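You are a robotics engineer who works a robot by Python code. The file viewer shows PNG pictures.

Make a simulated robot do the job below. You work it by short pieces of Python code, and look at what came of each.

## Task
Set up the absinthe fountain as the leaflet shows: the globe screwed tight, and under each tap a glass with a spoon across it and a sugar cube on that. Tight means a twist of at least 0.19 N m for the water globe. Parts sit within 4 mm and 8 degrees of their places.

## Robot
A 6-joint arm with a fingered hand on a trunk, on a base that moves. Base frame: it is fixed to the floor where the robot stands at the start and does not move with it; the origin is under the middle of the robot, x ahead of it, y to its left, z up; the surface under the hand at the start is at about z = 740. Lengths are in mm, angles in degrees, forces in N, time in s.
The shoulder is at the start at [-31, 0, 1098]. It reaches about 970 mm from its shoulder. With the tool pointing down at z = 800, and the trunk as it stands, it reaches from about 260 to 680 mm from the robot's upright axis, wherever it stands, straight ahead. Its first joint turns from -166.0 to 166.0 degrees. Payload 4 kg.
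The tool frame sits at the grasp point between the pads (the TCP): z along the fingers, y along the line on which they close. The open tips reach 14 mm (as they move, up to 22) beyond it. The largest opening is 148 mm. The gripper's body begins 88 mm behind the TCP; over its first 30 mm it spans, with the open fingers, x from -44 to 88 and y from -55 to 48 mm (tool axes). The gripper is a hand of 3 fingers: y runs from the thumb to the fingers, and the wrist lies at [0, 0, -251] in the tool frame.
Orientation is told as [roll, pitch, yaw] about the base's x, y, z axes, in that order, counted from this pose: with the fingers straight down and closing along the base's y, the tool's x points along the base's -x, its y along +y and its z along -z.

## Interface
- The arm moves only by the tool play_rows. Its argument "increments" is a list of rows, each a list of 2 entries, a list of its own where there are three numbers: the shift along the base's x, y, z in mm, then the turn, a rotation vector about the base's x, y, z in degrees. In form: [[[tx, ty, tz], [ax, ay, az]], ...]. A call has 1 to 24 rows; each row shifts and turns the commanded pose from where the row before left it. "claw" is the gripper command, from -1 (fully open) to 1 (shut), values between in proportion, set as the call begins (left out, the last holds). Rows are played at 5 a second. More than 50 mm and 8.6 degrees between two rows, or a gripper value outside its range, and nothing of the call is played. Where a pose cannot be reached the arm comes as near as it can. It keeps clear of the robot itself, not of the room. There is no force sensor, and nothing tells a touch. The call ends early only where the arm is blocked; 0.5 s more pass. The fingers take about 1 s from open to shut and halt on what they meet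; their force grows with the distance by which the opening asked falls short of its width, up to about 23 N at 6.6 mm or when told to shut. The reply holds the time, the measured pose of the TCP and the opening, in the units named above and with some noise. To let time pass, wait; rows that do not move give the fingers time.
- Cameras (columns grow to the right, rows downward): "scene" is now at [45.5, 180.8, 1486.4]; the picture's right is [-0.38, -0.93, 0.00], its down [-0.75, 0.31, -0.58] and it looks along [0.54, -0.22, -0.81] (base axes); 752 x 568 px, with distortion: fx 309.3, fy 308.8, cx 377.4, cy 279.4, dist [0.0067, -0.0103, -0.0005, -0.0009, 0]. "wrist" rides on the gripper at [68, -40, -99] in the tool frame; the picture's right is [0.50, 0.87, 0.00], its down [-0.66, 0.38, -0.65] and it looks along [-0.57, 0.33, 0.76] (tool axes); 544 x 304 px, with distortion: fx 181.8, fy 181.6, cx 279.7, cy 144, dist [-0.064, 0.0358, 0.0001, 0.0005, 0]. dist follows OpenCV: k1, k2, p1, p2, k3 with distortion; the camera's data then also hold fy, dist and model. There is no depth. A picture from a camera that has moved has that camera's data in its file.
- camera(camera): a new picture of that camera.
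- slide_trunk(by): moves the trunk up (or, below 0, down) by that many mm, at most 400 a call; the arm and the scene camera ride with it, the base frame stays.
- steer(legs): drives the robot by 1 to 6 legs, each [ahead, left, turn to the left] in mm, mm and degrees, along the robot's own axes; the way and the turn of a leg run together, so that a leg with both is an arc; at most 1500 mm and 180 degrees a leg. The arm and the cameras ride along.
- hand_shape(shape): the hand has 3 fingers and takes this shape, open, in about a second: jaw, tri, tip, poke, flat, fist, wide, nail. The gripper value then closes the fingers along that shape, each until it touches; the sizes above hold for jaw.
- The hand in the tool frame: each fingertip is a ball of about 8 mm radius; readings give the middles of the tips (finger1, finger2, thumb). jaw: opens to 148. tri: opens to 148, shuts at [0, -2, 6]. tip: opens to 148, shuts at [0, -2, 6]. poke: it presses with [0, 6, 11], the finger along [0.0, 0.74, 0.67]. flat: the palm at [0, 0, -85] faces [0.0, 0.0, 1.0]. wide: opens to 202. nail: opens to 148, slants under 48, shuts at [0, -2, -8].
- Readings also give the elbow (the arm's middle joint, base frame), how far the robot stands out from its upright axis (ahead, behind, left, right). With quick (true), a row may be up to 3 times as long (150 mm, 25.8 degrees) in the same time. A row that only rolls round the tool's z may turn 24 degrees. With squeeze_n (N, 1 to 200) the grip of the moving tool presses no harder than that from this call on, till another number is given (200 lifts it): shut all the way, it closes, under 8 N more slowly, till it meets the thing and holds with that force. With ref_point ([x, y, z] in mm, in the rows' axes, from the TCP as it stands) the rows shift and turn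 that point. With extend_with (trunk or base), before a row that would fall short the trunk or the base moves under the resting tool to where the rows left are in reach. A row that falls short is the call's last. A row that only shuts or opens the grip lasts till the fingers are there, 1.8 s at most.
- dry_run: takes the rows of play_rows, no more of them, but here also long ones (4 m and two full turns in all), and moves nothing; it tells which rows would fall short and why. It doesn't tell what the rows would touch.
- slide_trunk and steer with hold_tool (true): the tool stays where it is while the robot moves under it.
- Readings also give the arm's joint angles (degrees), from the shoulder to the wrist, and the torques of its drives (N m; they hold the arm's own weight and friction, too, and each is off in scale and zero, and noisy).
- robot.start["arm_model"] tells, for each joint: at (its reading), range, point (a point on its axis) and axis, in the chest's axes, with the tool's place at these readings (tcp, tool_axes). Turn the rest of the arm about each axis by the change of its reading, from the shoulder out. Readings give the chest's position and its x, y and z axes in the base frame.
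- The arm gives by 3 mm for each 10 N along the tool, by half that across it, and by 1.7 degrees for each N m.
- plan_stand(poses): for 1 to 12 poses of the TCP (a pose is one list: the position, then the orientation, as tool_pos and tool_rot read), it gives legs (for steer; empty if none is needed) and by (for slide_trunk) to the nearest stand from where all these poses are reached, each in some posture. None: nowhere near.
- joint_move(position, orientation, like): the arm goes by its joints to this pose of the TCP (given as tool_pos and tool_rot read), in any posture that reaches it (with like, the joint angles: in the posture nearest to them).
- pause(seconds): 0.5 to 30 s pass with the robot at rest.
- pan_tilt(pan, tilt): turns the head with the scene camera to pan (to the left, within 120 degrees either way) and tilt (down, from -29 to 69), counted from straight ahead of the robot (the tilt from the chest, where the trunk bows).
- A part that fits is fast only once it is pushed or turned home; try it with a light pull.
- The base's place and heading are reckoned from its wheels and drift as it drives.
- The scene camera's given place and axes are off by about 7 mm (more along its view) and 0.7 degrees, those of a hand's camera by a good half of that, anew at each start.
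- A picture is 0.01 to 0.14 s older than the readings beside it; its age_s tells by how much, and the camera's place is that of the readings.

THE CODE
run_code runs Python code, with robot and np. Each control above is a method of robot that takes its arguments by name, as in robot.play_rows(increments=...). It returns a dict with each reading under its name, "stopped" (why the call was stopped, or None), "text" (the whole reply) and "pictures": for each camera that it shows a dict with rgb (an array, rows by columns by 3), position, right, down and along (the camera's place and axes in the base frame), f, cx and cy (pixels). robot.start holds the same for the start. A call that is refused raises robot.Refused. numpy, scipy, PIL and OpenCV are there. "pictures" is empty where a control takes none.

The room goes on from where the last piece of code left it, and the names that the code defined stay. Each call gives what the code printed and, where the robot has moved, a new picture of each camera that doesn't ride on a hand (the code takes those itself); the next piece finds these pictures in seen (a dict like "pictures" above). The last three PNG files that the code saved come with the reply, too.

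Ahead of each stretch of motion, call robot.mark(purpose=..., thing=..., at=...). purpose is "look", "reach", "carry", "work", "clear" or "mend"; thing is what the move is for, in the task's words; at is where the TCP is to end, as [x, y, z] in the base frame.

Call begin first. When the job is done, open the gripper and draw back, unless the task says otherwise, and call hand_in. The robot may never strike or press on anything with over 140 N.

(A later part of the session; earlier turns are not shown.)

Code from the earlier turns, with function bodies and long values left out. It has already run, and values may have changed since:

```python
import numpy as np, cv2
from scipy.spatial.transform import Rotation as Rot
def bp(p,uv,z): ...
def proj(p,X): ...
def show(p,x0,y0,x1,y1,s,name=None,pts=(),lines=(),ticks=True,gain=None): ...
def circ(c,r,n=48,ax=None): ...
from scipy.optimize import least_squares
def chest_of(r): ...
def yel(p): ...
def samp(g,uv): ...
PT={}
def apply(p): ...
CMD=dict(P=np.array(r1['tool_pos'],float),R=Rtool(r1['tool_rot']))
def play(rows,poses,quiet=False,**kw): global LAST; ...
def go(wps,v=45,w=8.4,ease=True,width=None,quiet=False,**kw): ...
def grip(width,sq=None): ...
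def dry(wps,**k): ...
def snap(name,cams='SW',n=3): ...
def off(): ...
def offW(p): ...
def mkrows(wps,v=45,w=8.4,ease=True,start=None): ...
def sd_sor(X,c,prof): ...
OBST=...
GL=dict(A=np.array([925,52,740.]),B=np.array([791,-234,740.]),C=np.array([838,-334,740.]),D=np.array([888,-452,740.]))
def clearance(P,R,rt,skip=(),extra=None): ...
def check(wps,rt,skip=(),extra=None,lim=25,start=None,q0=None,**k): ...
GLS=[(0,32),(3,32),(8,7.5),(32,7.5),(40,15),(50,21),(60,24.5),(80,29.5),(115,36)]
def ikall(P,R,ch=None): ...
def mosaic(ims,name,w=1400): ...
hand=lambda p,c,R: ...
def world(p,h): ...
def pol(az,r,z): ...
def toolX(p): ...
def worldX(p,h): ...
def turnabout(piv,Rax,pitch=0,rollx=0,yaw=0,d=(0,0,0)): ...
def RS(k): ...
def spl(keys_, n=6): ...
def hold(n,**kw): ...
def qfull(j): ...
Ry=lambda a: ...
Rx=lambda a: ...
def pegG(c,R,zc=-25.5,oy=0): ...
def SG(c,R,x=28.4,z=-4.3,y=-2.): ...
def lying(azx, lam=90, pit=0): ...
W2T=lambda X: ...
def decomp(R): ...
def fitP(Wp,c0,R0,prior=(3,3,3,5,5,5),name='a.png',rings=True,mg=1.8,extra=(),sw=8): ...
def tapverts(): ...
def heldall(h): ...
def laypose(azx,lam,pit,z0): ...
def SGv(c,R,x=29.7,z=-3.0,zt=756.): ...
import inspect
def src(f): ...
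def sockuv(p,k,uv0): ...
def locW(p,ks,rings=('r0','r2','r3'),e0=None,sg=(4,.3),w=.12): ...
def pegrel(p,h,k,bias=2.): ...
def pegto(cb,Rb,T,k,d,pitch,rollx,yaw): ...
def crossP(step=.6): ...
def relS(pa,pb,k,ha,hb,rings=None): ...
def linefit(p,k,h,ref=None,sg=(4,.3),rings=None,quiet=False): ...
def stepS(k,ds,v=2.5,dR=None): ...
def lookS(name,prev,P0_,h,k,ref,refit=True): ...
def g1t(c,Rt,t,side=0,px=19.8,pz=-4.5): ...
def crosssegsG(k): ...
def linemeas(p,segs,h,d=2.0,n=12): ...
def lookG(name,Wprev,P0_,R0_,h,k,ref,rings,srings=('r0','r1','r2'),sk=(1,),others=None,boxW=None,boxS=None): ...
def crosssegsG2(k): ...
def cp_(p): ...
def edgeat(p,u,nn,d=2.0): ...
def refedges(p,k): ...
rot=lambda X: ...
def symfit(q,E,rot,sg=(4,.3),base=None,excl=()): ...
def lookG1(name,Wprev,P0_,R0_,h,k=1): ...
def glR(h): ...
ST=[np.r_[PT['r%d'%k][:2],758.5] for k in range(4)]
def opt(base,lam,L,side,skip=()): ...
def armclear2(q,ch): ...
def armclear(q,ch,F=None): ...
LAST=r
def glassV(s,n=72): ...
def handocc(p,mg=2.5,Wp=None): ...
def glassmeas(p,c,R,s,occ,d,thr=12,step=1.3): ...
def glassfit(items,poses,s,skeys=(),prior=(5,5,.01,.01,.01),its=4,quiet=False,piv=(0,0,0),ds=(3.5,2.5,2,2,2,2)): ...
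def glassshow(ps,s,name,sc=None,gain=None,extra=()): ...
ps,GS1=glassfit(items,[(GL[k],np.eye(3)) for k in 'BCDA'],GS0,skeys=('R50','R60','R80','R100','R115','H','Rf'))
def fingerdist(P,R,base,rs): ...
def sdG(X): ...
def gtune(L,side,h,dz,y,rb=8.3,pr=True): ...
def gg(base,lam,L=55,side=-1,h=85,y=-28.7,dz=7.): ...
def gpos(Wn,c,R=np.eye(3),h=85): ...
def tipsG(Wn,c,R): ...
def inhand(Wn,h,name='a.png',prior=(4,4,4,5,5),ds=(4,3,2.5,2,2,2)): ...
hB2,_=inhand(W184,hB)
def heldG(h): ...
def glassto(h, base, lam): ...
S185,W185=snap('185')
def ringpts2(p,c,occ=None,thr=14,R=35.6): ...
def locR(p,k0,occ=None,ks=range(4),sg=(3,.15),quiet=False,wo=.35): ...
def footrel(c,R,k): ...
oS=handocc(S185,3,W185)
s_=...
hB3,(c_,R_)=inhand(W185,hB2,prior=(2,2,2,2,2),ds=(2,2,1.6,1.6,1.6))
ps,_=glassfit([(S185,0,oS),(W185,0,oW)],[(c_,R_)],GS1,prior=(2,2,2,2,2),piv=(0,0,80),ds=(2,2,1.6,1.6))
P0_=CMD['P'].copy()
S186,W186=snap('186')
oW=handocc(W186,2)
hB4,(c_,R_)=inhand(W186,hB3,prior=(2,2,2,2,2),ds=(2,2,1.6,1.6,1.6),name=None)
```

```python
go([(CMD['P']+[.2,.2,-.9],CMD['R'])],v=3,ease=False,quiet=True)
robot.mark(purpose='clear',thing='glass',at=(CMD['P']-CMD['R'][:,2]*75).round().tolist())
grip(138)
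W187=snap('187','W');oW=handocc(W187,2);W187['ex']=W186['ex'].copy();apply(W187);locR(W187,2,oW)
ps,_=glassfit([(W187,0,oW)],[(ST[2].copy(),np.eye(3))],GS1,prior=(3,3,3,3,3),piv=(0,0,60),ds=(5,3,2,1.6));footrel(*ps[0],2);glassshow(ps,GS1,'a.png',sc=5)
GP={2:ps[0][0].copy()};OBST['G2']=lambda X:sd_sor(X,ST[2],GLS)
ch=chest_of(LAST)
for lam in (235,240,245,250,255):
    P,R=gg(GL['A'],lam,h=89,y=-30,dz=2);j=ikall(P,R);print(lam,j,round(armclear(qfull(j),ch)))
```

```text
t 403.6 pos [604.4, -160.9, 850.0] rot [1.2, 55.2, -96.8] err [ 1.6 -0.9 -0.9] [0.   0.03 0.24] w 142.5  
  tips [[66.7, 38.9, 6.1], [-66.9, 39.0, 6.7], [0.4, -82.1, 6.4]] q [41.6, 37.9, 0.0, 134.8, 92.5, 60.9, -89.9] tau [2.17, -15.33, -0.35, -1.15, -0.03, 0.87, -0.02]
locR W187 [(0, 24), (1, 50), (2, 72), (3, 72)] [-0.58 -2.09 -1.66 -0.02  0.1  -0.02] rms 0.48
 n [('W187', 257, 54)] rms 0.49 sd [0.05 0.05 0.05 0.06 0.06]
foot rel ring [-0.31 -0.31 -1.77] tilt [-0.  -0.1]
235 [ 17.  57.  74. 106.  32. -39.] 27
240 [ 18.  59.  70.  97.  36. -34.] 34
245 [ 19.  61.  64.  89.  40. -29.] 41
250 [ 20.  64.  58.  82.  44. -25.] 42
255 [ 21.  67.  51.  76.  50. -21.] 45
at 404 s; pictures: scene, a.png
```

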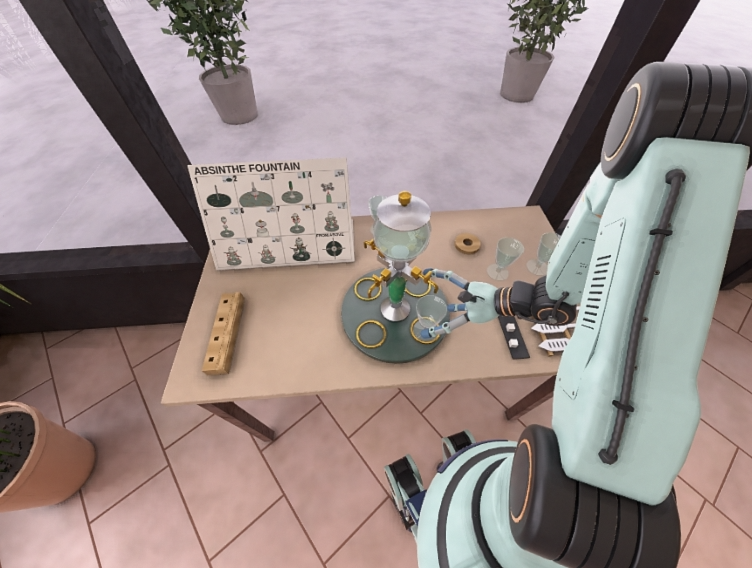

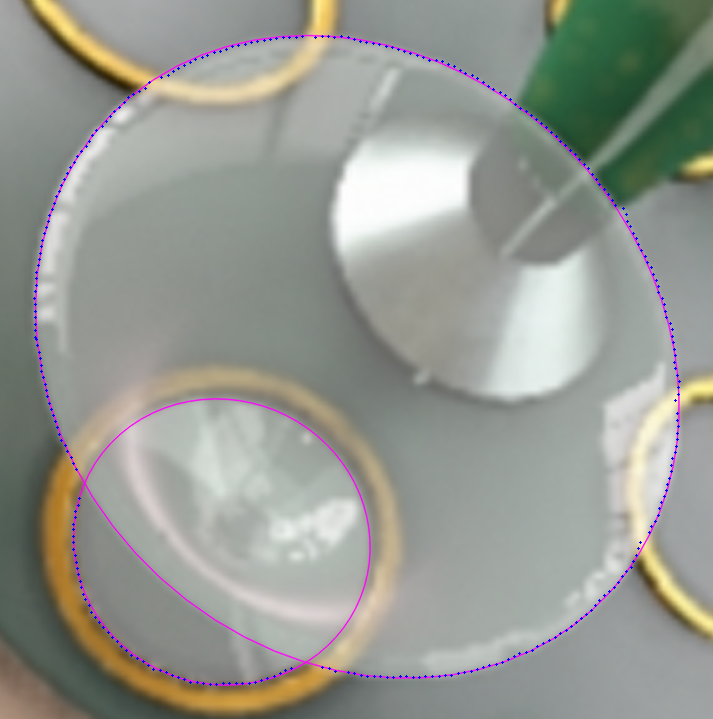

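```python
for k in range(4): ST[k][2]=756.9
Pg,Rg=gg(GL['A'],248,h=89,y=-30,dz=2);dg=decomp(Rg)
Pa=CMD['P'].copy();Ra=CMD['R'].copy();da=decomp(Ra)
ks=[(Pa-Ra[:,2]*30,*da),(Pa-Ra[:,2]*66+[8,0,-6],*da),(pol(303,195,897),168,55,258),(pol(345,250,897),162,55,252),(Pg-Rg[:,2]*85,*dg),(Pg-Rg[:,2]*42,*dg)]
path=[(Pa-Ra[:,2]*30,Ra)]+spl(ks)
check(path+[(Pg,Rg)],(78,78,80),lim=35);dry(path+[(Pg,Rg)])
```

```text
rows 14 ikerr 0.0 armclear 43 qmin [ 20.  33.  61.  78.  43. -90.] qmax [ 51.  63. 136.  91.  64. -27.] maxstep 2.6
   {'table': (26.9, 'f2tip', [948.0, 41.0, 834.0]), 'base': (27.3, 'f2tip', [601.0, -170.0, 858.0]), 'glassA': (7.2, 'f3mid', [948.0, 41.0, 834.0]), 'glassC': (21.6, 'f2mid', [781.0, -204.0, 897.0]), 'G2': (13.1, 'f3dist', [601.0, -170.0, 858.0])}
every row is in reach
fingertips at the last pose, as now bent (base frame): [[1002.0, 66.0, 884.0], [973.0, -5.0, 775.0], [875.0, 75.0, 830.0]]
at 404 s; pictures: scene
```

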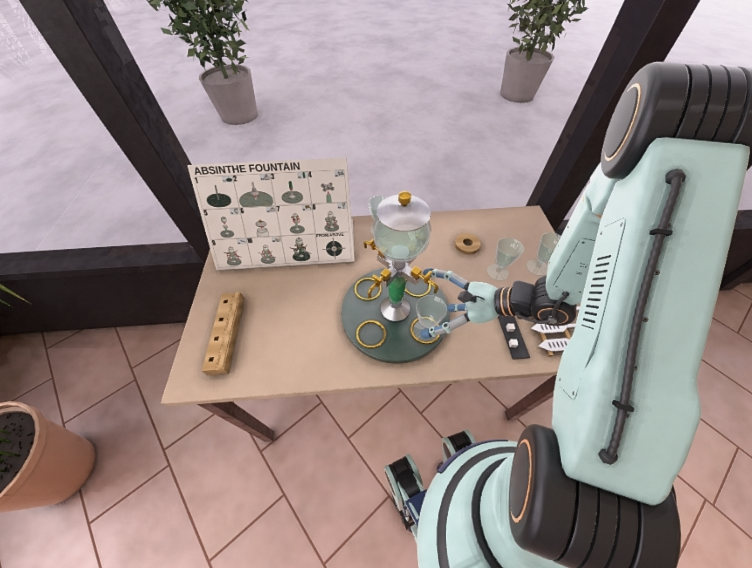

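```python
rows,poses=mkrows(path,v=34,w=7);print(len(rows),rows[:3])
play(rows[:3],poses[:3],quiet=True) if False else None
robot.mark(purpose='reach',thing='glass',at=Pg.round().tolist())
r1,p1=mkrows(path[:1],v=11,ease=False);r2,p2=mkrows(path[1:],v=34,w=7,start=p1[-1])
play(r1+r2,p1+p2)
S188,W188=snap('188');ONPLATE=False
ps,_=glassfit([(W188,0,handocc(W188))],[(GL['A'],np.eye(3))],GS1,prior=(4,4,1.5,.3,.3),ds=(5,3.5,2.5,2));print(ps[0][0]-GL['A'],offW(W188));glassshow(ps,GS1,'a.png',sc=6)
show(W188,0,0,544,304,2.5,'b.png');None
```

```text
17 [[[-2.0, -13.3, 9.3], [0.0, 0.0, 0.0]], [[-0.7, -28.4, 15.8], [0.0, 0.0, -0.0]], [[20.0, -16.3, 12.0], [-0.0, 0.1, -0.4]]]
t 407.9 pos [936.2, 8.4, 857.9] rot [-0.4, 55.0, -112.3] err [ 1.1 -0.7  0.2] [0.1  0.25 0.05] w 139.0  
  tips [[66.7, 38.9, 6.1], [-66.9, 39.0, 6.7], [-0.2, -77.0, 5.8]] q [22.7, 57.7, 0.0, 68.5, 85.8, 44.8, -30.0] tau [1.61, -24.13, -0.73, -6.23, 0.6, 0.38, -0.07]
 n [('W188', 146, 73)] rms 0.82 sd [0.1  0.12 0.12 0.07 0.06]
[-2.99  2.25 -2.48] [0.76 0.18 0.69]
at 408 s; pictures: scene, a.png, b.png
```

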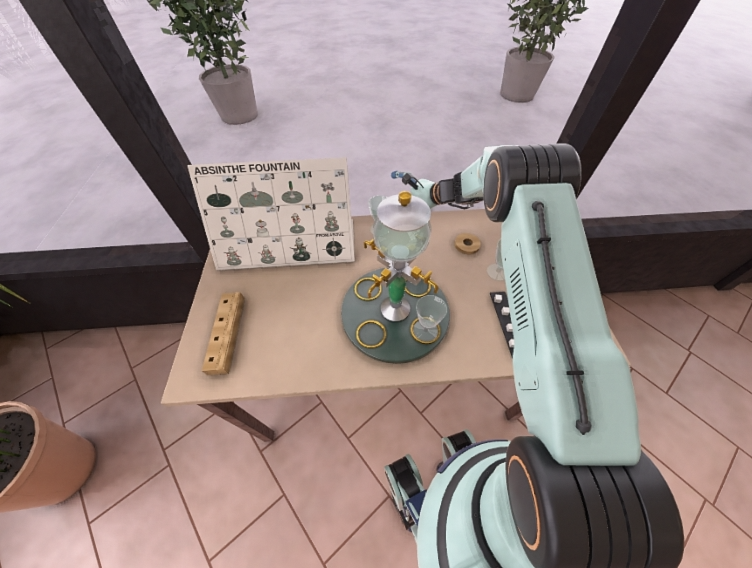

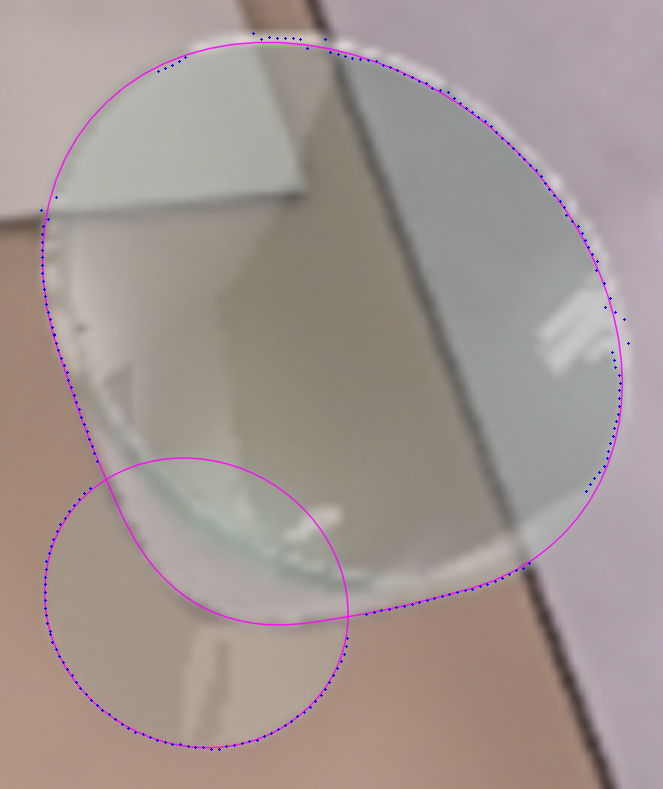

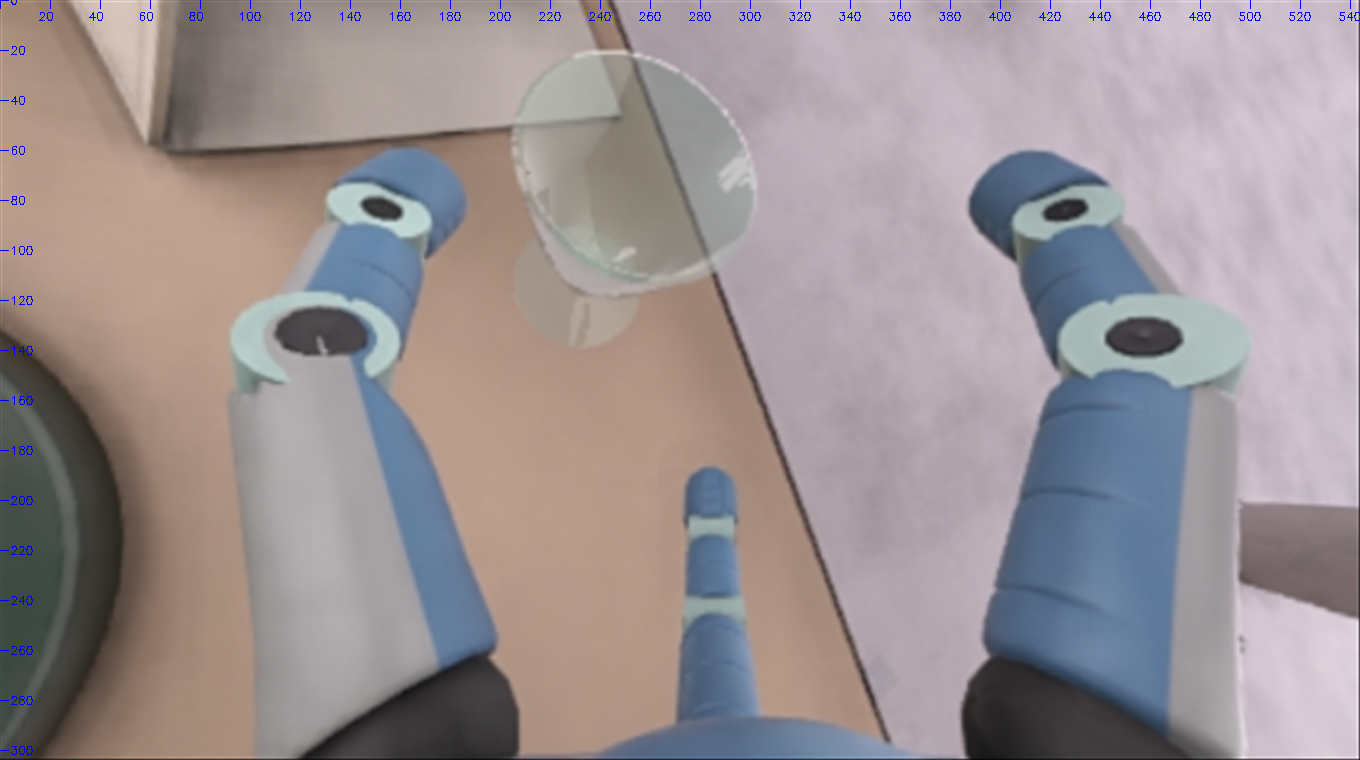

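```python
s_=inspect.getsource(glassmeas) if False else s_
s_=s_.replace("g=(v[:,0]","if ONLYBEIGE and not beige: continue\n            g=(v[:,0]");ONLYBEIGE=True;exec(s_)
ps,_=glassfit([(W188,0,handocc(W188))],[(GL['A'],np.eye(3))],GS1,prior=(4,4,.5,.1,.1),ds=(5,3.5,2.5,2));print(ps[0][0]-GL['A']);glassshow(ps,GS1,'a.png',sc=6)
cA=ps[0][0].copy();Pg,Rg=gg(cA,248,h=89,y=-29.7,dz=2);Pc_=Pg-offW(W188)*.8
go([(Pc_,Rg)],v=14)
W189=snap('189','W')
ps,_=glassfit([(W189,0,handocc(W189))],[(cA,np.eye(3))],GS1,prior=(4,4,.5,.1,.1));glassshow(ps,GS1,'b.png',sc=5);v=gpos(W189,ps[0][0],h=89);print(offW(W189),ps[0][0])
```

```text
n [('W188', 61, 74)] rms 0.21 sd [0.09 0.12 0.21 0.07 0.05]
[-3.12  1.65 -0.18]
t 409.1 pos [945.1, 40.1, 831.8] rot [-0.4, 55.0, -112.4] err [ 1.1 -2.5 -1.1] [ 0.1   0.25 -0.05] w 139.0  
  tips [[66.7, 38.9, 6.1], [-66.9, 39.0, 6.7], [-0.2, -77.0, 5.8]] q [20.0, 63.1, 0.0, 61.1, 85.2, 42.7, -26.9] tau [1.63, -24.92, -0.67, -5.88, 0.6, 0.42, -0.05]
 n [('W189', 70, 56)] rms 0.27 sd [0.1  0.1  0.13 0.05 0.05]
axis point in tool [  0.7 -30.1   9.7] (want [0,-28.7,13])
[ 1.24 -0.73 -0.47] [920.48  60.89 738.65]
at 409 s; pictures: scene, a.png, b.png
```

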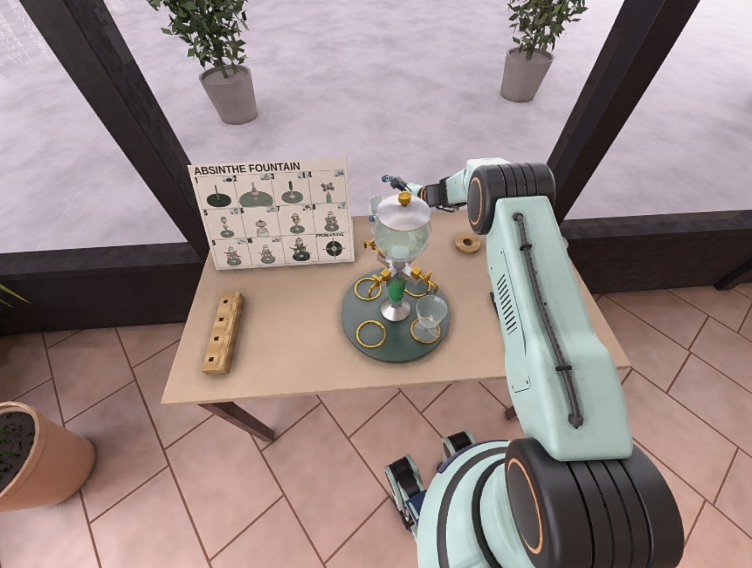

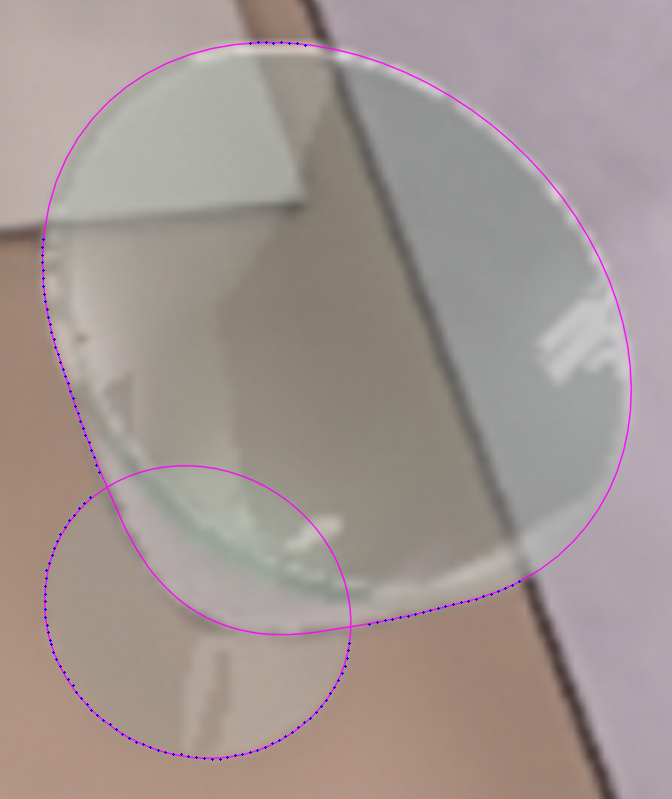

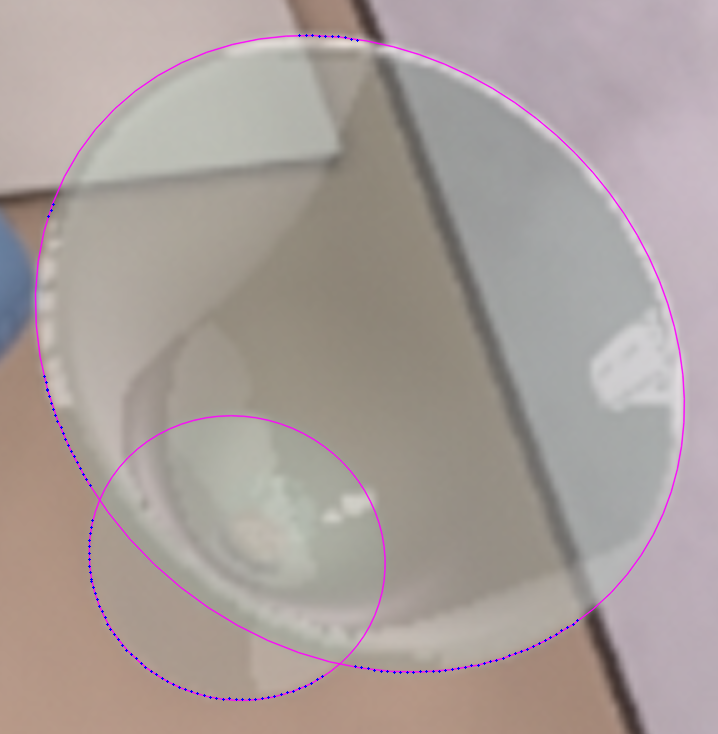

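```python
def closeG():
    r=hold(1,claw=1,squeeze_n=6,quiet=True)
    for i in range(4):
        rr=np.hypot(*np.array(LAST['fingertips'])[:,:2].T)
        if rr[:2].max()<13: break
        hold(1,quiet=True) if False else hold(6,quiet=True)
    hold(2)
closeG()
W190=snap('190','W')
h_,_=inhand(W190,hand(W189,*ps[0]),prior=(4,4,2,3,3),name=None);tipsG(W190,*world(W190,h_))
if abs(h_[0]+h_[1]@[0,0,89]-[0,-28,8]).max()<5:
    robot.mark(purpose='carry',thing='glass',at=gg(ST[3],268,h=89,y=-28,dz=1)[0].round().tolist())
    go([(CMD['P']+[-3,-5,32],CMD['R'])],v=9)
    W191=snap('191','W');hA,_=inhand(W191,h_,prior=(3,3,3,3,3))
```

```text
t 414.9 pos [945.0, 39.8, 831.1] rot [-0.3, 55.0, -112.3] err [ 1.  -2.8 -1.8] [ 0.08  0.2  -0.03] w 49.1  
  tips [[7.3, 7.8, 6.6], [-4.8, 4.0, 6.2], [0.2, -64.6, 5.1]] q [20.0, 63.0, 0.0, 61.3, 85.3, 42.6, -27.1] tau [1.6, -24.7, -0.36, -6.98, 0.7, 0.44, -0.06]
 n [('W190', 34, 56)] rms 0.19 sd [0.07 0.06 0.16 0.06 0.07]
in hand: moved [ 0.1  0.7 -2.3] grip pt [  0.9 -28.4   7.4] tilt [ 0.5 -0.2]
tips: height [94.9 85.2 89.6] dist to wall [4.8 3.5 5.9] az [-17. -29. 162.]
t 416.2 pos [941.6, 37.3, 863.4] rot [-0.1, 55.1, -112.1] err [ 0.6 -0.3 -1.5] [0.13 0.06 0.01] w 48.8  
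  tips [[7.3, 7.8, 6.6], [-4.8, 4.0, 6.2], [0.2, -64.6, 5.1]] q [20.4, 58.6, 0.0, 64.9, 84.4, 43.0, -26.2] tau [1.77, -24.96, -0.25, -7.45, 0.65, 0.7, 0.08]
 n [('W191', 26, 61)] rms 0.11 sd [0.1  0.07 0.18 0.06 0.08]
in hand: moved [-1.  -0.  -1.1] grip pt [  0.7 -28.4   7.6] tilt [0.8 0.8]
at 416 s; pictures: scene, a.png
```

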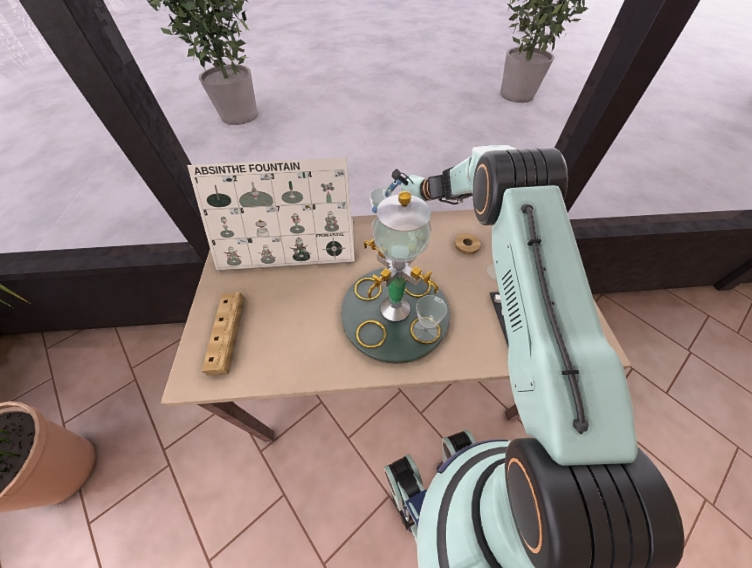

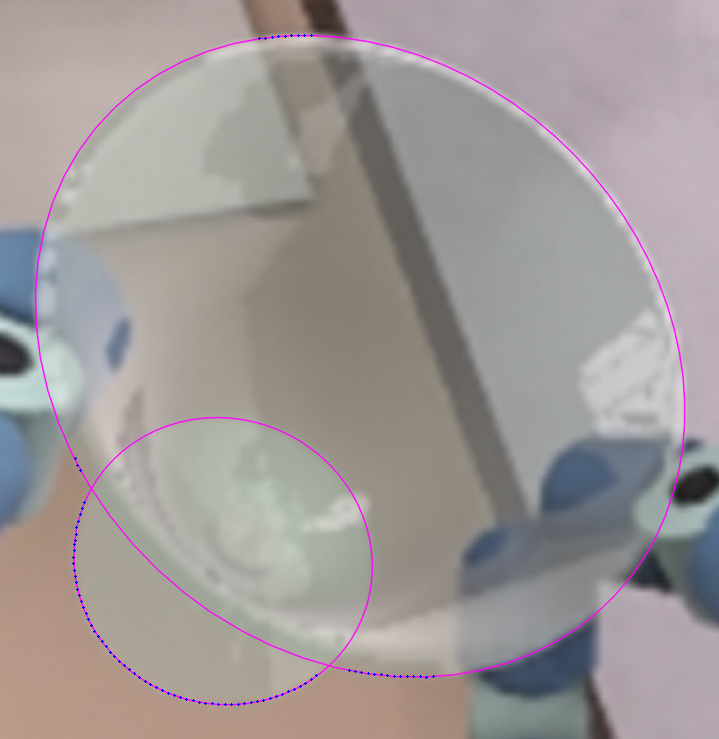

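```python
OBST.pop('glassA',None)
for lam in (262,272,282,292):
    P,R=glassto(hA,ST[3],lam);print(lam,ikall(P,R),{n:(round(float(d)),str(l)) for n,(d,l) in clearance(P,R,(78,78,82)).items() if d<28},{n:(round(float(d)),str(l)) for n,(d,l) in clearance(P+[0,0,14],R,(9,9,64)).items() if d<28})
Pp,Rp=glassto(hA,ST[3]+[0,0,12],275);dp=decomp(Rp);Pa=CMD['P'].copy();da=decomp(CMD['R'])
Pm,Rm=glassto(hA,[830,-40,782],260);Pm2,Rm2=glassto(hA,ST[3]+[28,-2,22],272)
path=spl([(Pa,*da),(Pm,*decomp(Rm)),(Pm2,*decomp(Rm2)),(Pp,*dp)])
check(path,(9,9,64),extra=heldG(hA),lim=30);dry(path)
```

```text
262 [ 35.  44. 110.  88.  60. -68.] {'stem': (25, 'f3tip')} {}
272 [ 35.  46. 102.  77.  64. -63.] {} {}
282 [ 34.  49.  94.  68.  69. -60.] {} {}
292 [ 32.  53.  85.  60.  75. -58.] {} {}
rows 7 ikerr 0.0 armclear 64 qmin [ 21.  46.  68.  74.  44. -61.] qmax [ 35.  57. 100.  86.  66. -29.] maxstep 2.1
   {'table': (28.9, 'held', [740.0, -109.0, 862.0]), 'base': (4.9, 'held', [740.0, -109.0, 862.0]), 'T3': (28.4, 'held', [762.0, -112.0, 871.0])}
every row is in reach
fingertips at the last pose, as now bent (base frame): [[748.0, -99.0, 863.0], [745.0, -107.0, 854.0], [677.0, -110.0, 857.0]]
at 416 s; pictures: scene
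```

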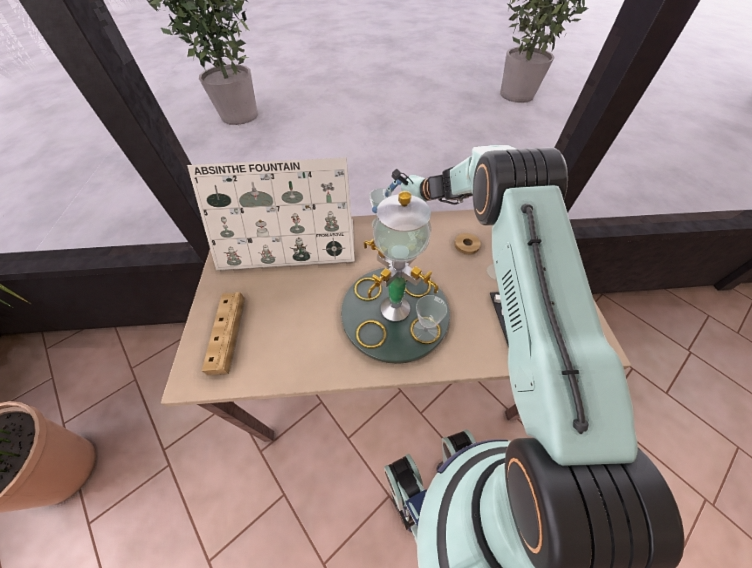

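```python
go(path,v=28,w=6.5)
ONPLATE=True;ONLYBEIGE=False
def lookR(name,h,k,prev=None):
    Wn=snap(name,'W');oW=handocc(Wn,2)
    if prev is not None: Wn['ex']=prev['ex'].copy();apply(Wn)
    locR(Wn,k,oW);print('by old in-hand pose: ',end='');footrel(*worldX(Wn,h),k)
    hn,(c_,R_)=inhand(Wn,h,prior=(2,2,2,2,2),ds=(2.5,2,1.6,1.6,1.6),name=None);footrel(c_,R_,k);print('hand off',(toolX(Wn)[0]-CMD['P']).round(2))
    glassshow([(c_,R_)],GS1,'a.png',extra=[circ(PT['r%d'%k],35.6)],sc=6);return Wn,hn,c_,R_
W192,hA2,c_,R_=lookR('192',hA,3)
```

```text
t 418.9 pos [739.4, -108.2, 859.8] rot [0.3, 56.1, -84.8] err [-0.9  0.5 -1.9] [ 0.06  0.18 -0.02] w 49.2  
  tips [[7.8, 6.5, 5.7], [-4.6, 4.5, 6.3], [0.2, -64.6, 5.1]] q [34.5, 46.0, 0.0, 99.8, 73.4, 65.8, -60.8] tau [1.67, -20.94, -0.33, -4.43, 0.51, 1.16, -0.03]
locR W192 [(0, 72), (1, 12), (2, 28), (3, 71)] [-0.19  1.31  0.46  0.26  0.06  0.15] rms 0.43
by old in-hand pose: foot rel ring [-0.2   0.74 11.77] tilt [ 0.4 -0.4]
 n [('W192', 161, 64)] rms 0.43 sd [0.04 0.06 0.06 0.06 0.06]
in hand: moved [ 0.1  1.2 -0.6] grip pt [  1.3 -28.    7.6] tilt [-0.2  0.1]
foot rel ring [ 1.08  0.38 12.22] tilt [-0.2  0.1]
hand off [ 0.38  0.05 -0.49]
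at 419 s; pictures: scene, a.png
```

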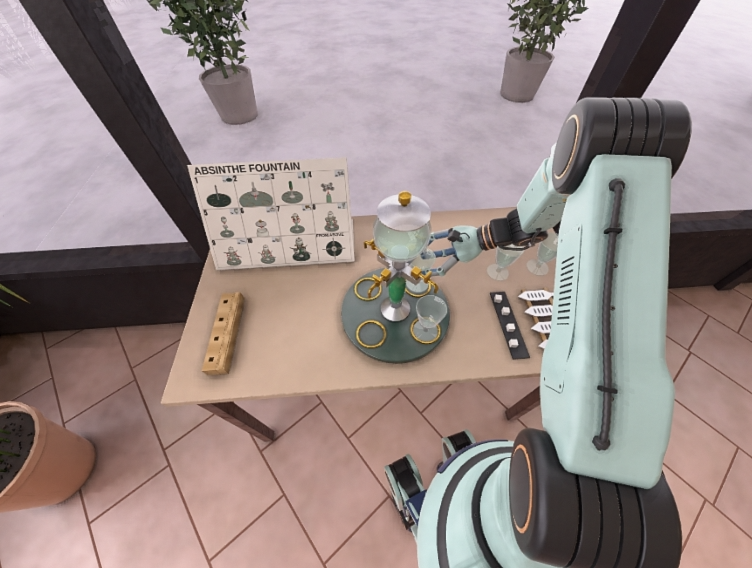

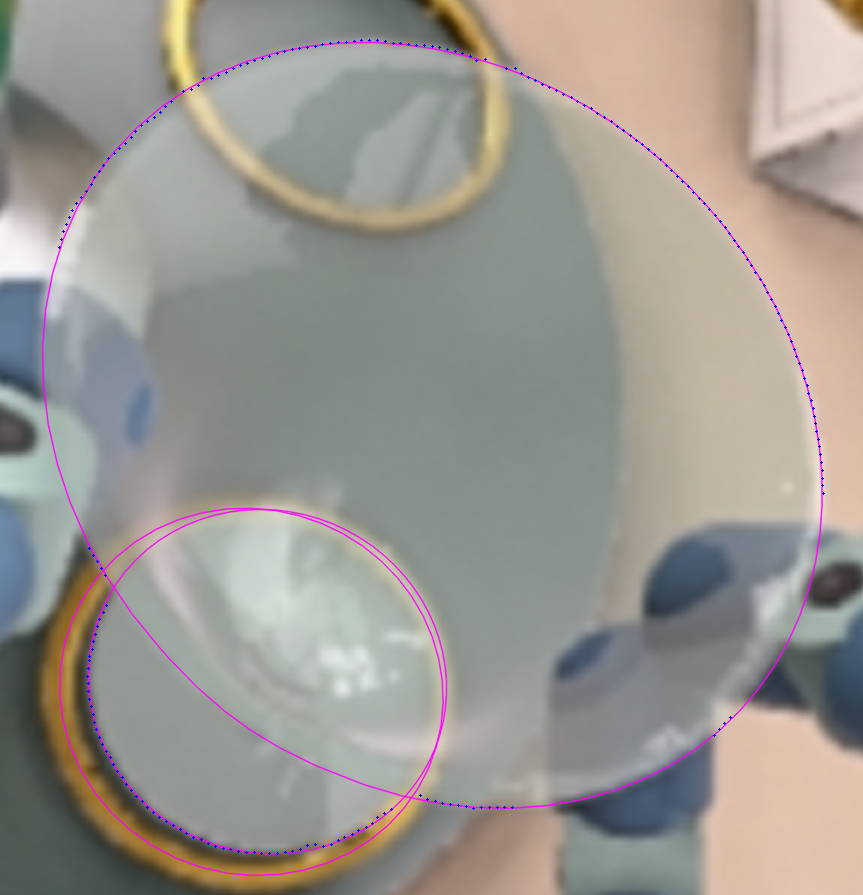

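```python
P0_=CMD['P'].copy()
go([(P0_+[-.9,-.3,-4],CMD['R']),(P0_+[-.9,-.3,-12],CMD['R'])],v=3,ease=False)
W193,hA3,c_,R_=lookR('193',hA2,3,W192)
```

```text
t 420.4 pos [740.4, -110.8, 850.2] rot [0.0, 56.3, -85.0] err [ 1.  -1.8  0.5] [0.24 0.37 0.03] w 49.7  
  tips [[7.8, 7.7, 7.2], [-2.9, 4.4, 5.2], [0.2, -64.6, 5.1]] q [34.5, 47.5, 0.0, 99.1, 73.6, 65.8, -61.5] tau [2.78, -18.81, -0.43, -3.85, 0.14, 0.12, -0.12]
locR W193 [(0, 72), (2, 31), (3, 72)] [-0.97 -0.53  1.21  0.14  0.03  0.12] rms 0.40
by old in-hand pose: foot rel ring [ 0.27 -0.52  1.86] tilt [-0.1  0.2]
 n [('W193', 159, 69)] rms 0.42 sd [0.04 0.06 0.06 0.06 0.06]
in hand: moved [-0.   1.  -1.5] grip pt [  2.2 -28.1   7.6] tilt [-0.9  1.2]
foot rel ring [ 1.35 -1.67  2.64] tilt [-0.9  1.2]
hand off [ 0.63 -0.36  1.11]
at 420 s; pictures: scene, a.png
```

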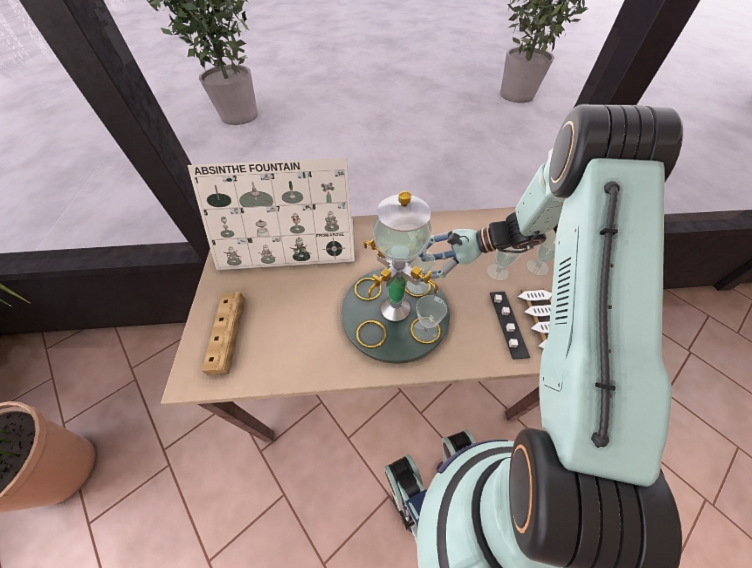

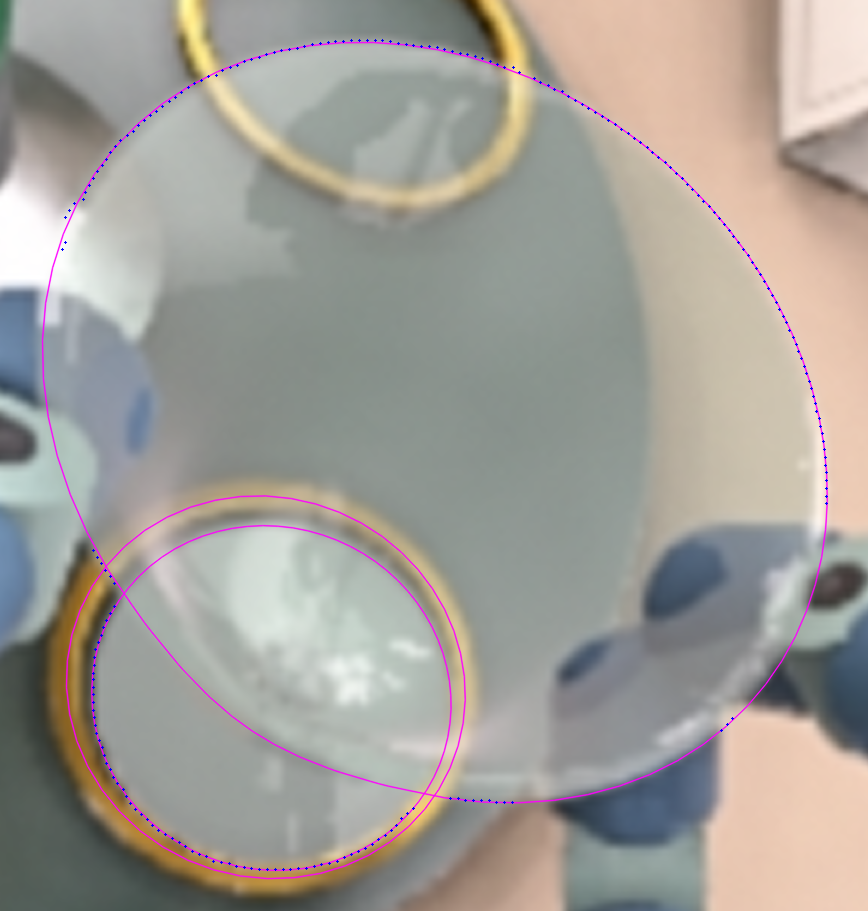

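```python
W194,hA4,c_,R_=lookR('194',hA3,3,W193)
print(LAST['joint torques'] if 'joint torques' in LAST else [k for k in LAST])
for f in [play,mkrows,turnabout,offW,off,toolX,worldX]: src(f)
```

```text
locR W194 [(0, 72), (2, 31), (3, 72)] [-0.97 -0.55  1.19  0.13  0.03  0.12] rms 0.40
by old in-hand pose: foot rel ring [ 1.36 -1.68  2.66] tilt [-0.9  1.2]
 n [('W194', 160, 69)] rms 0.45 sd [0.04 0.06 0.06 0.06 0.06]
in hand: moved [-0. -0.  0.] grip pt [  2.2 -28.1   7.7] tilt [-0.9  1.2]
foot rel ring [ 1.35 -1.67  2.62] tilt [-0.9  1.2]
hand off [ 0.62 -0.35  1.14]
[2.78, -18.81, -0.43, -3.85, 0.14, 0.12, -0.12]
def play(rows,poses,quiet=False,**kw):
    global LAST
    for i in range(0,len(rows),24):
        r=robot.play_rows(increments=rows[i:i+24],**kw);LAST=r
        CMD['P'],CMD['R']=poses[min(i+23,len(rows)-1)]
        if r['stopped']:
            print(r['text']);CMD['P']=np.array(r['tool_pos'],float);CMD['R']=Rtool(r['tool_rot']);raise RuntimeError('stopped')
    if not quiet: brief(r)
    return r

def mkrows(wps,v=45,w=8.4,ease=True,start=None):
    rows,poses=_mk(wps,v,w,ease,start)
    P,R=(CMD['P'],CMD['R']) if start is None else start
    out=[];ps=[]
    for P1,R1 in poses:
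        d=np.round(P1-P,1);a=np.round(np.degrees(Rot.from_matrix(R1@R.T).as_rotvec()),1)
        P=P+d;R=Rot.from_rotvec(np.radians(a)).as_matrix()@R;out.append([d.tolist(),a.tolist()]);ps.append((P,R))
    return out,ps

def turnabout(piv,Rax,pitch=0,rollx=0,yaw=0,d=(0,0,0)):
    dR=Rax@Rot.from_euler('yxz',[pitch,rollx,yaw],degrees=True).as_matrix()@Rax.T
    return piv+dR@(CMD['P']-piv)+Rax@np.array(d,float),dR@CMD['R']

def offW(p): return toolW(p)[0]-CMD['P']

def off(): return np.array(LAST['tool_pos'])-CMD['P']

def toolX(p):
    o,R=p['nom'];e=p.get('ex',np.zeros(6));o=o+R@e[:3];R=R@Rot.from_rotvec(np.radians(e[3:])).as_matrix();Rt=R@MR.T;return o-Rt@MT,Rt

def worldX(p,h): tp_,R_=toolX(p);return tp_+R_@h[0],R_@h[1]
at 420 s; pictures: a.png
```

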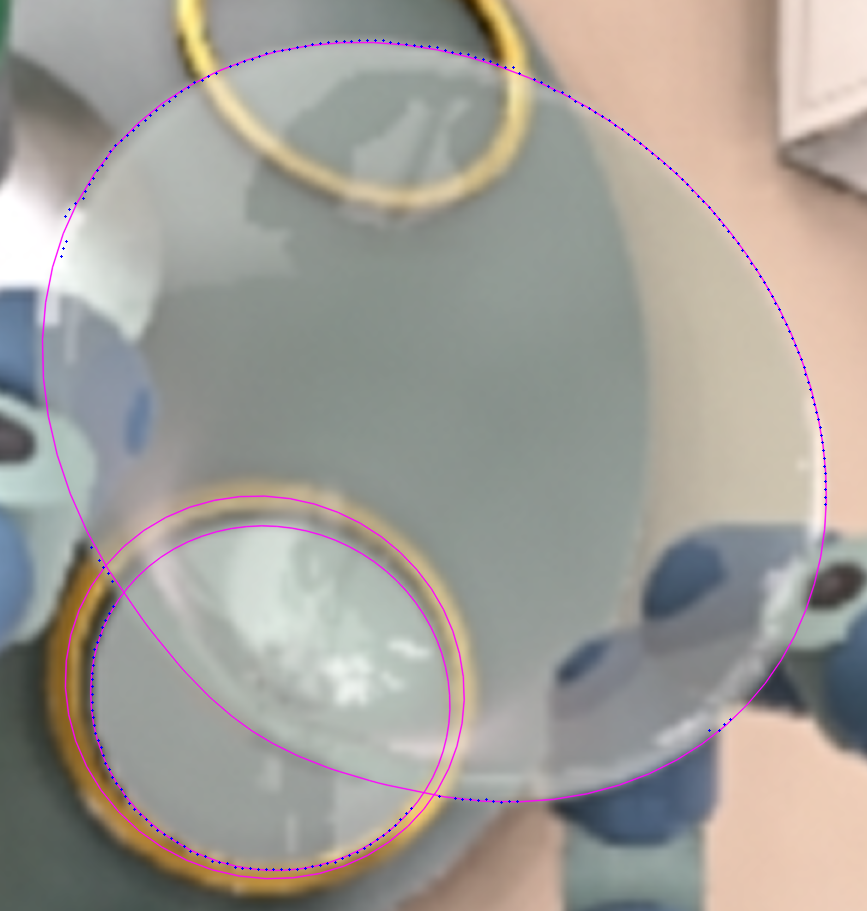

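```python
up=R_[:,2];ax=np.cross(up,[0,0,1.]);dR=Rot.from_rotvec(ax).as_matrix()
piv=c_+R_@[0,0,89]
P1=piv+dR@(CMD['P']-piv);R1=dR@CMD['R']
foot=piv+dR@(c_-piv);print((foot-ST[3]).round(2))
d=np.r_[(ST[3]-foot)[:2],0]
go([(P1+d+[0,0,2.0],R1)],v=3,w=1.5,ease=False)
print(LAST['joint torques'])
W195,hA4,c_,R_=lookR('195',hA4,3,W194)
```

```text
[-0.03  0.27  2.59]
t 421.1 pos [740.3, -111.8, 850.7] rot [-1.6, 57.4, -86.4] err [ 0.9 -2.5 -0.5] [ 0.07  0.42 -0.03] w 49.3  
  tips [[8.6, 7.1, 6.1], [-4.0, 4.6, 5.5], [-0.1, -63.7, 5.5]] q [34.9, 48.2, 0.0, 98.5, 73.6, 67.2, -61.1] tau [2.04, -20.79, -0.45, -4.21, 0.66, 1.22, -0.02]
[2.04, -20.79, -0.45, -4.21, 0.66, 1.22, -0.02]
locR W195 [(0, 72), (2, 30), (3, 72)] [ 0.47 -0.13  0.37 -0.07  0.02  0.06] rms 0.35
by old in-hand pose: foot rel ring [ 0.62 -1.13  2.96] tilt [-0.1  0.2]
 n [('W195', 156, 69)] rms 0.36 sd [0.04 0.06 0.06 0.06 0.06]
in hand: moved [-0.4  0.6 -0.4] grip pt [  1.8 -27.8   7.3] tilt [-0.3  0.3]
foot rel ring [ 1.23 -1.65  2.85] tilt [-0.3  0.3]
hand off [ 1.08 -1.16 -0.46]
at 421 s; pictures: scene, a.png
```

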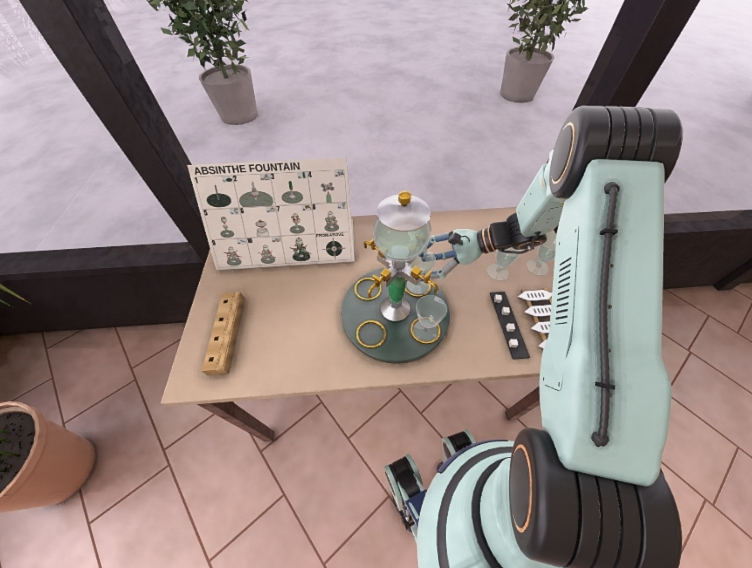

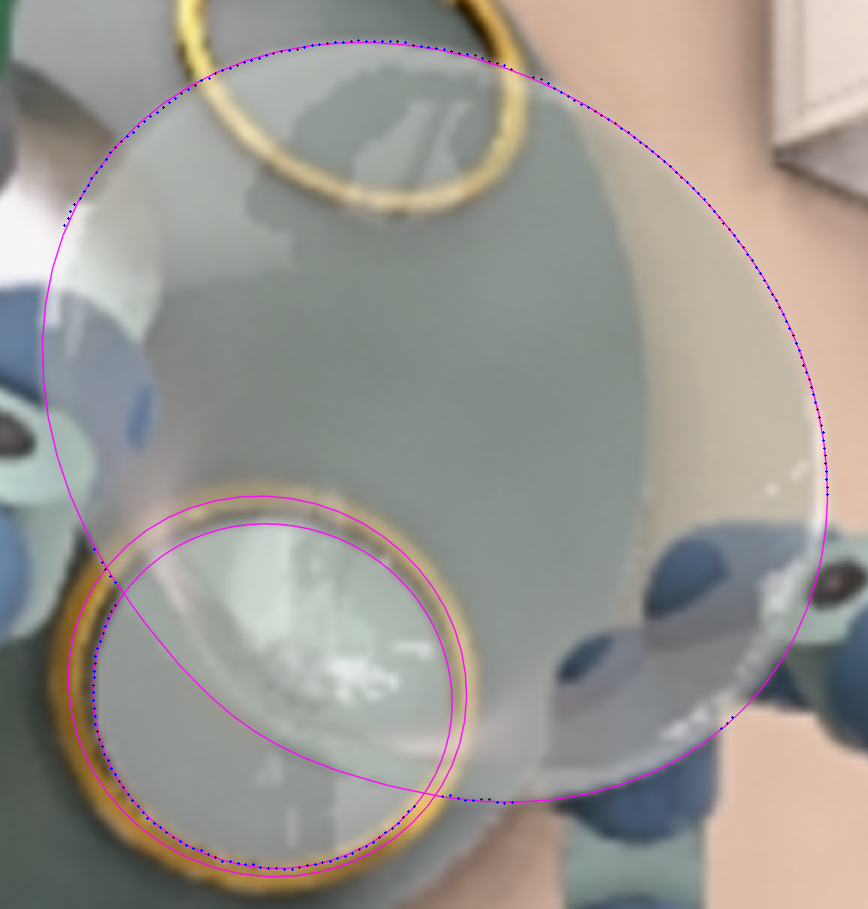

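```python
go([(CMD['P']+[-0.6,0.8,2.0],CMD['R']),(CMD['P']+[-1.4,1.8,1.6],CMD['R'])],v=2.5,w=1.5,ease=False)
W196,hA4,c_,R_=lookR('196',hA4,3,W195)
```

```text
t 422.0 pos [739.8, -110.5, 852.0] rot [-1.4, 57.4, -86.1] err [ 1.8 -3.  -0.8] [0.08 0.32 0.1 ] w 49.0  
  tips [[7.9, 7.4, 6.0], [-4.4, 4.9, 5.9], [-0.1, -63.7, 5.5]] q [34.7, 47.9, 0.0, 98.9, 73.9, 67.0, -61.3] tau [2.04, -20.71, -0.79, -3.82, 0.48, 1.16, 0.04]
locR W196 [(0, 72), (1, 11), (2, 28), (3, 71)] [-0.25  0.8  -0.22  0.24 -0.09  0.2 ] rms 0.40
by old in-hand pose: foot rel ring [-0.23  0.23  4.07] tilt [-0.1  0. ]
 n [('W196', 158, 68)] rms 0.40 sd [0.04 0.06 0.06 0.06 0.06]
in hand: moved [-0.1 -0.9  0.5] grip pt [  1.5 -27.6   7.5] tilt [ 0.6 -0.1]
foot rel ring [-1.2   0.51  3.7 ] tilt [ 0.6 -0.1]
hand off [ 1.34 -1.42 -0.96]
at 422 s; pictures: scene, a.png
```

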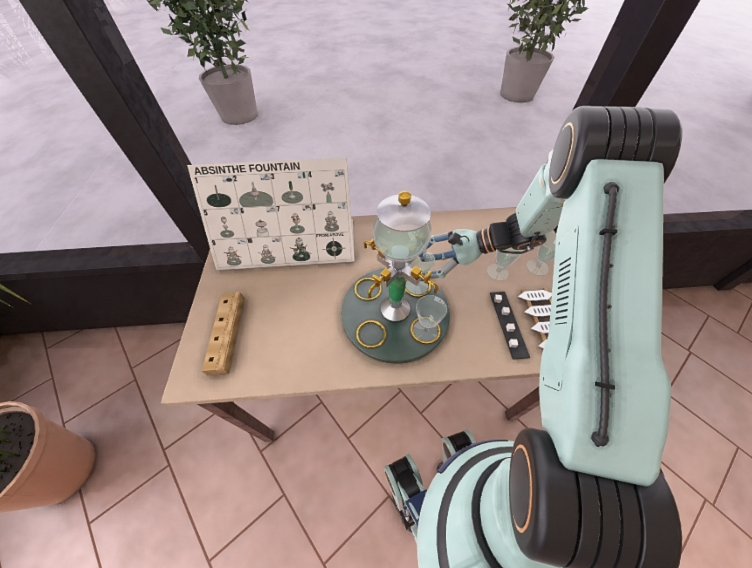

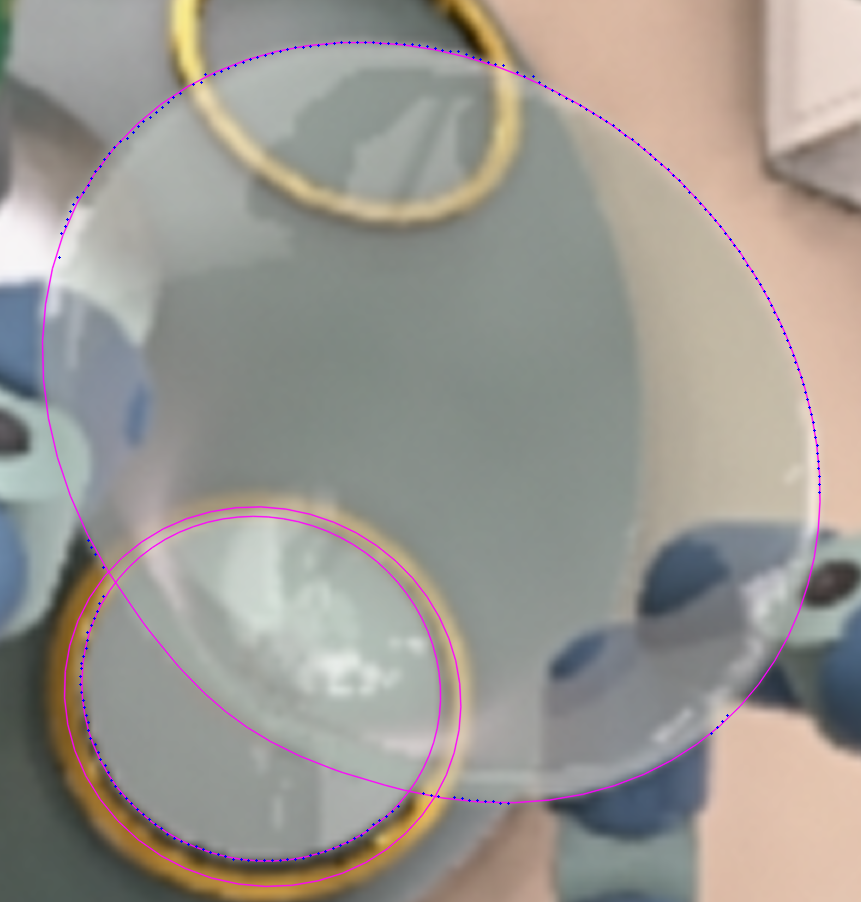

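```python
go([(CMD['P']+[0.7,-0.2,-2.0],CMD['R']),(CMD['P']+[0.7,-0.2,-5.2],CMD['R'])],v=2.2,w=1.5,ease=False)
W197,hA4,c_,R_=lookR('197',hA4,3,W196)
```

```text
t 422.9 pos [738.8, -108.8, 846.9] rot [-1.5, 57.4, -86.1] err [ 0.1 -1.1 -0.7] [0.08 0.37 0.19] w 49.2  
  tips [[7.9, 7.4, 6.0], [-4.3, 4.9, 5.0], [-0.6, -64.4, 5.4]] q [34.6, 48.5, 0.0, 98.6, 74.1, 66.9, -61.6] tau [1.92, -20.68, -0.17, -4.27, 0.54, 1.12, -0.03]
locR W197 [(0, 72), (2, 29), (3, 72)] [ 0.79  0.76 -2.36  0.09 -0.01  0.21] rms 0.41
by old in-hand pose: foot rel ring [-1.41  0.75  0.19] tilt [ 0.5 -0.1]
 n [('W197', 160, 70)] rms 0.40 sd [0.04 0.06 0.06 0.05 0.06]
in hand: moved [-0.2  0.5 -0.2] grip pt [  1.6 -27.5   7.7] tilt [0.2 0.2]
foot rel ring [-0.89  0.59  0.12] tilt [0.2 0.2]
hand off [ 0.18 -0.88  0.81]
at 423 s; pictures: scene, a.png
```

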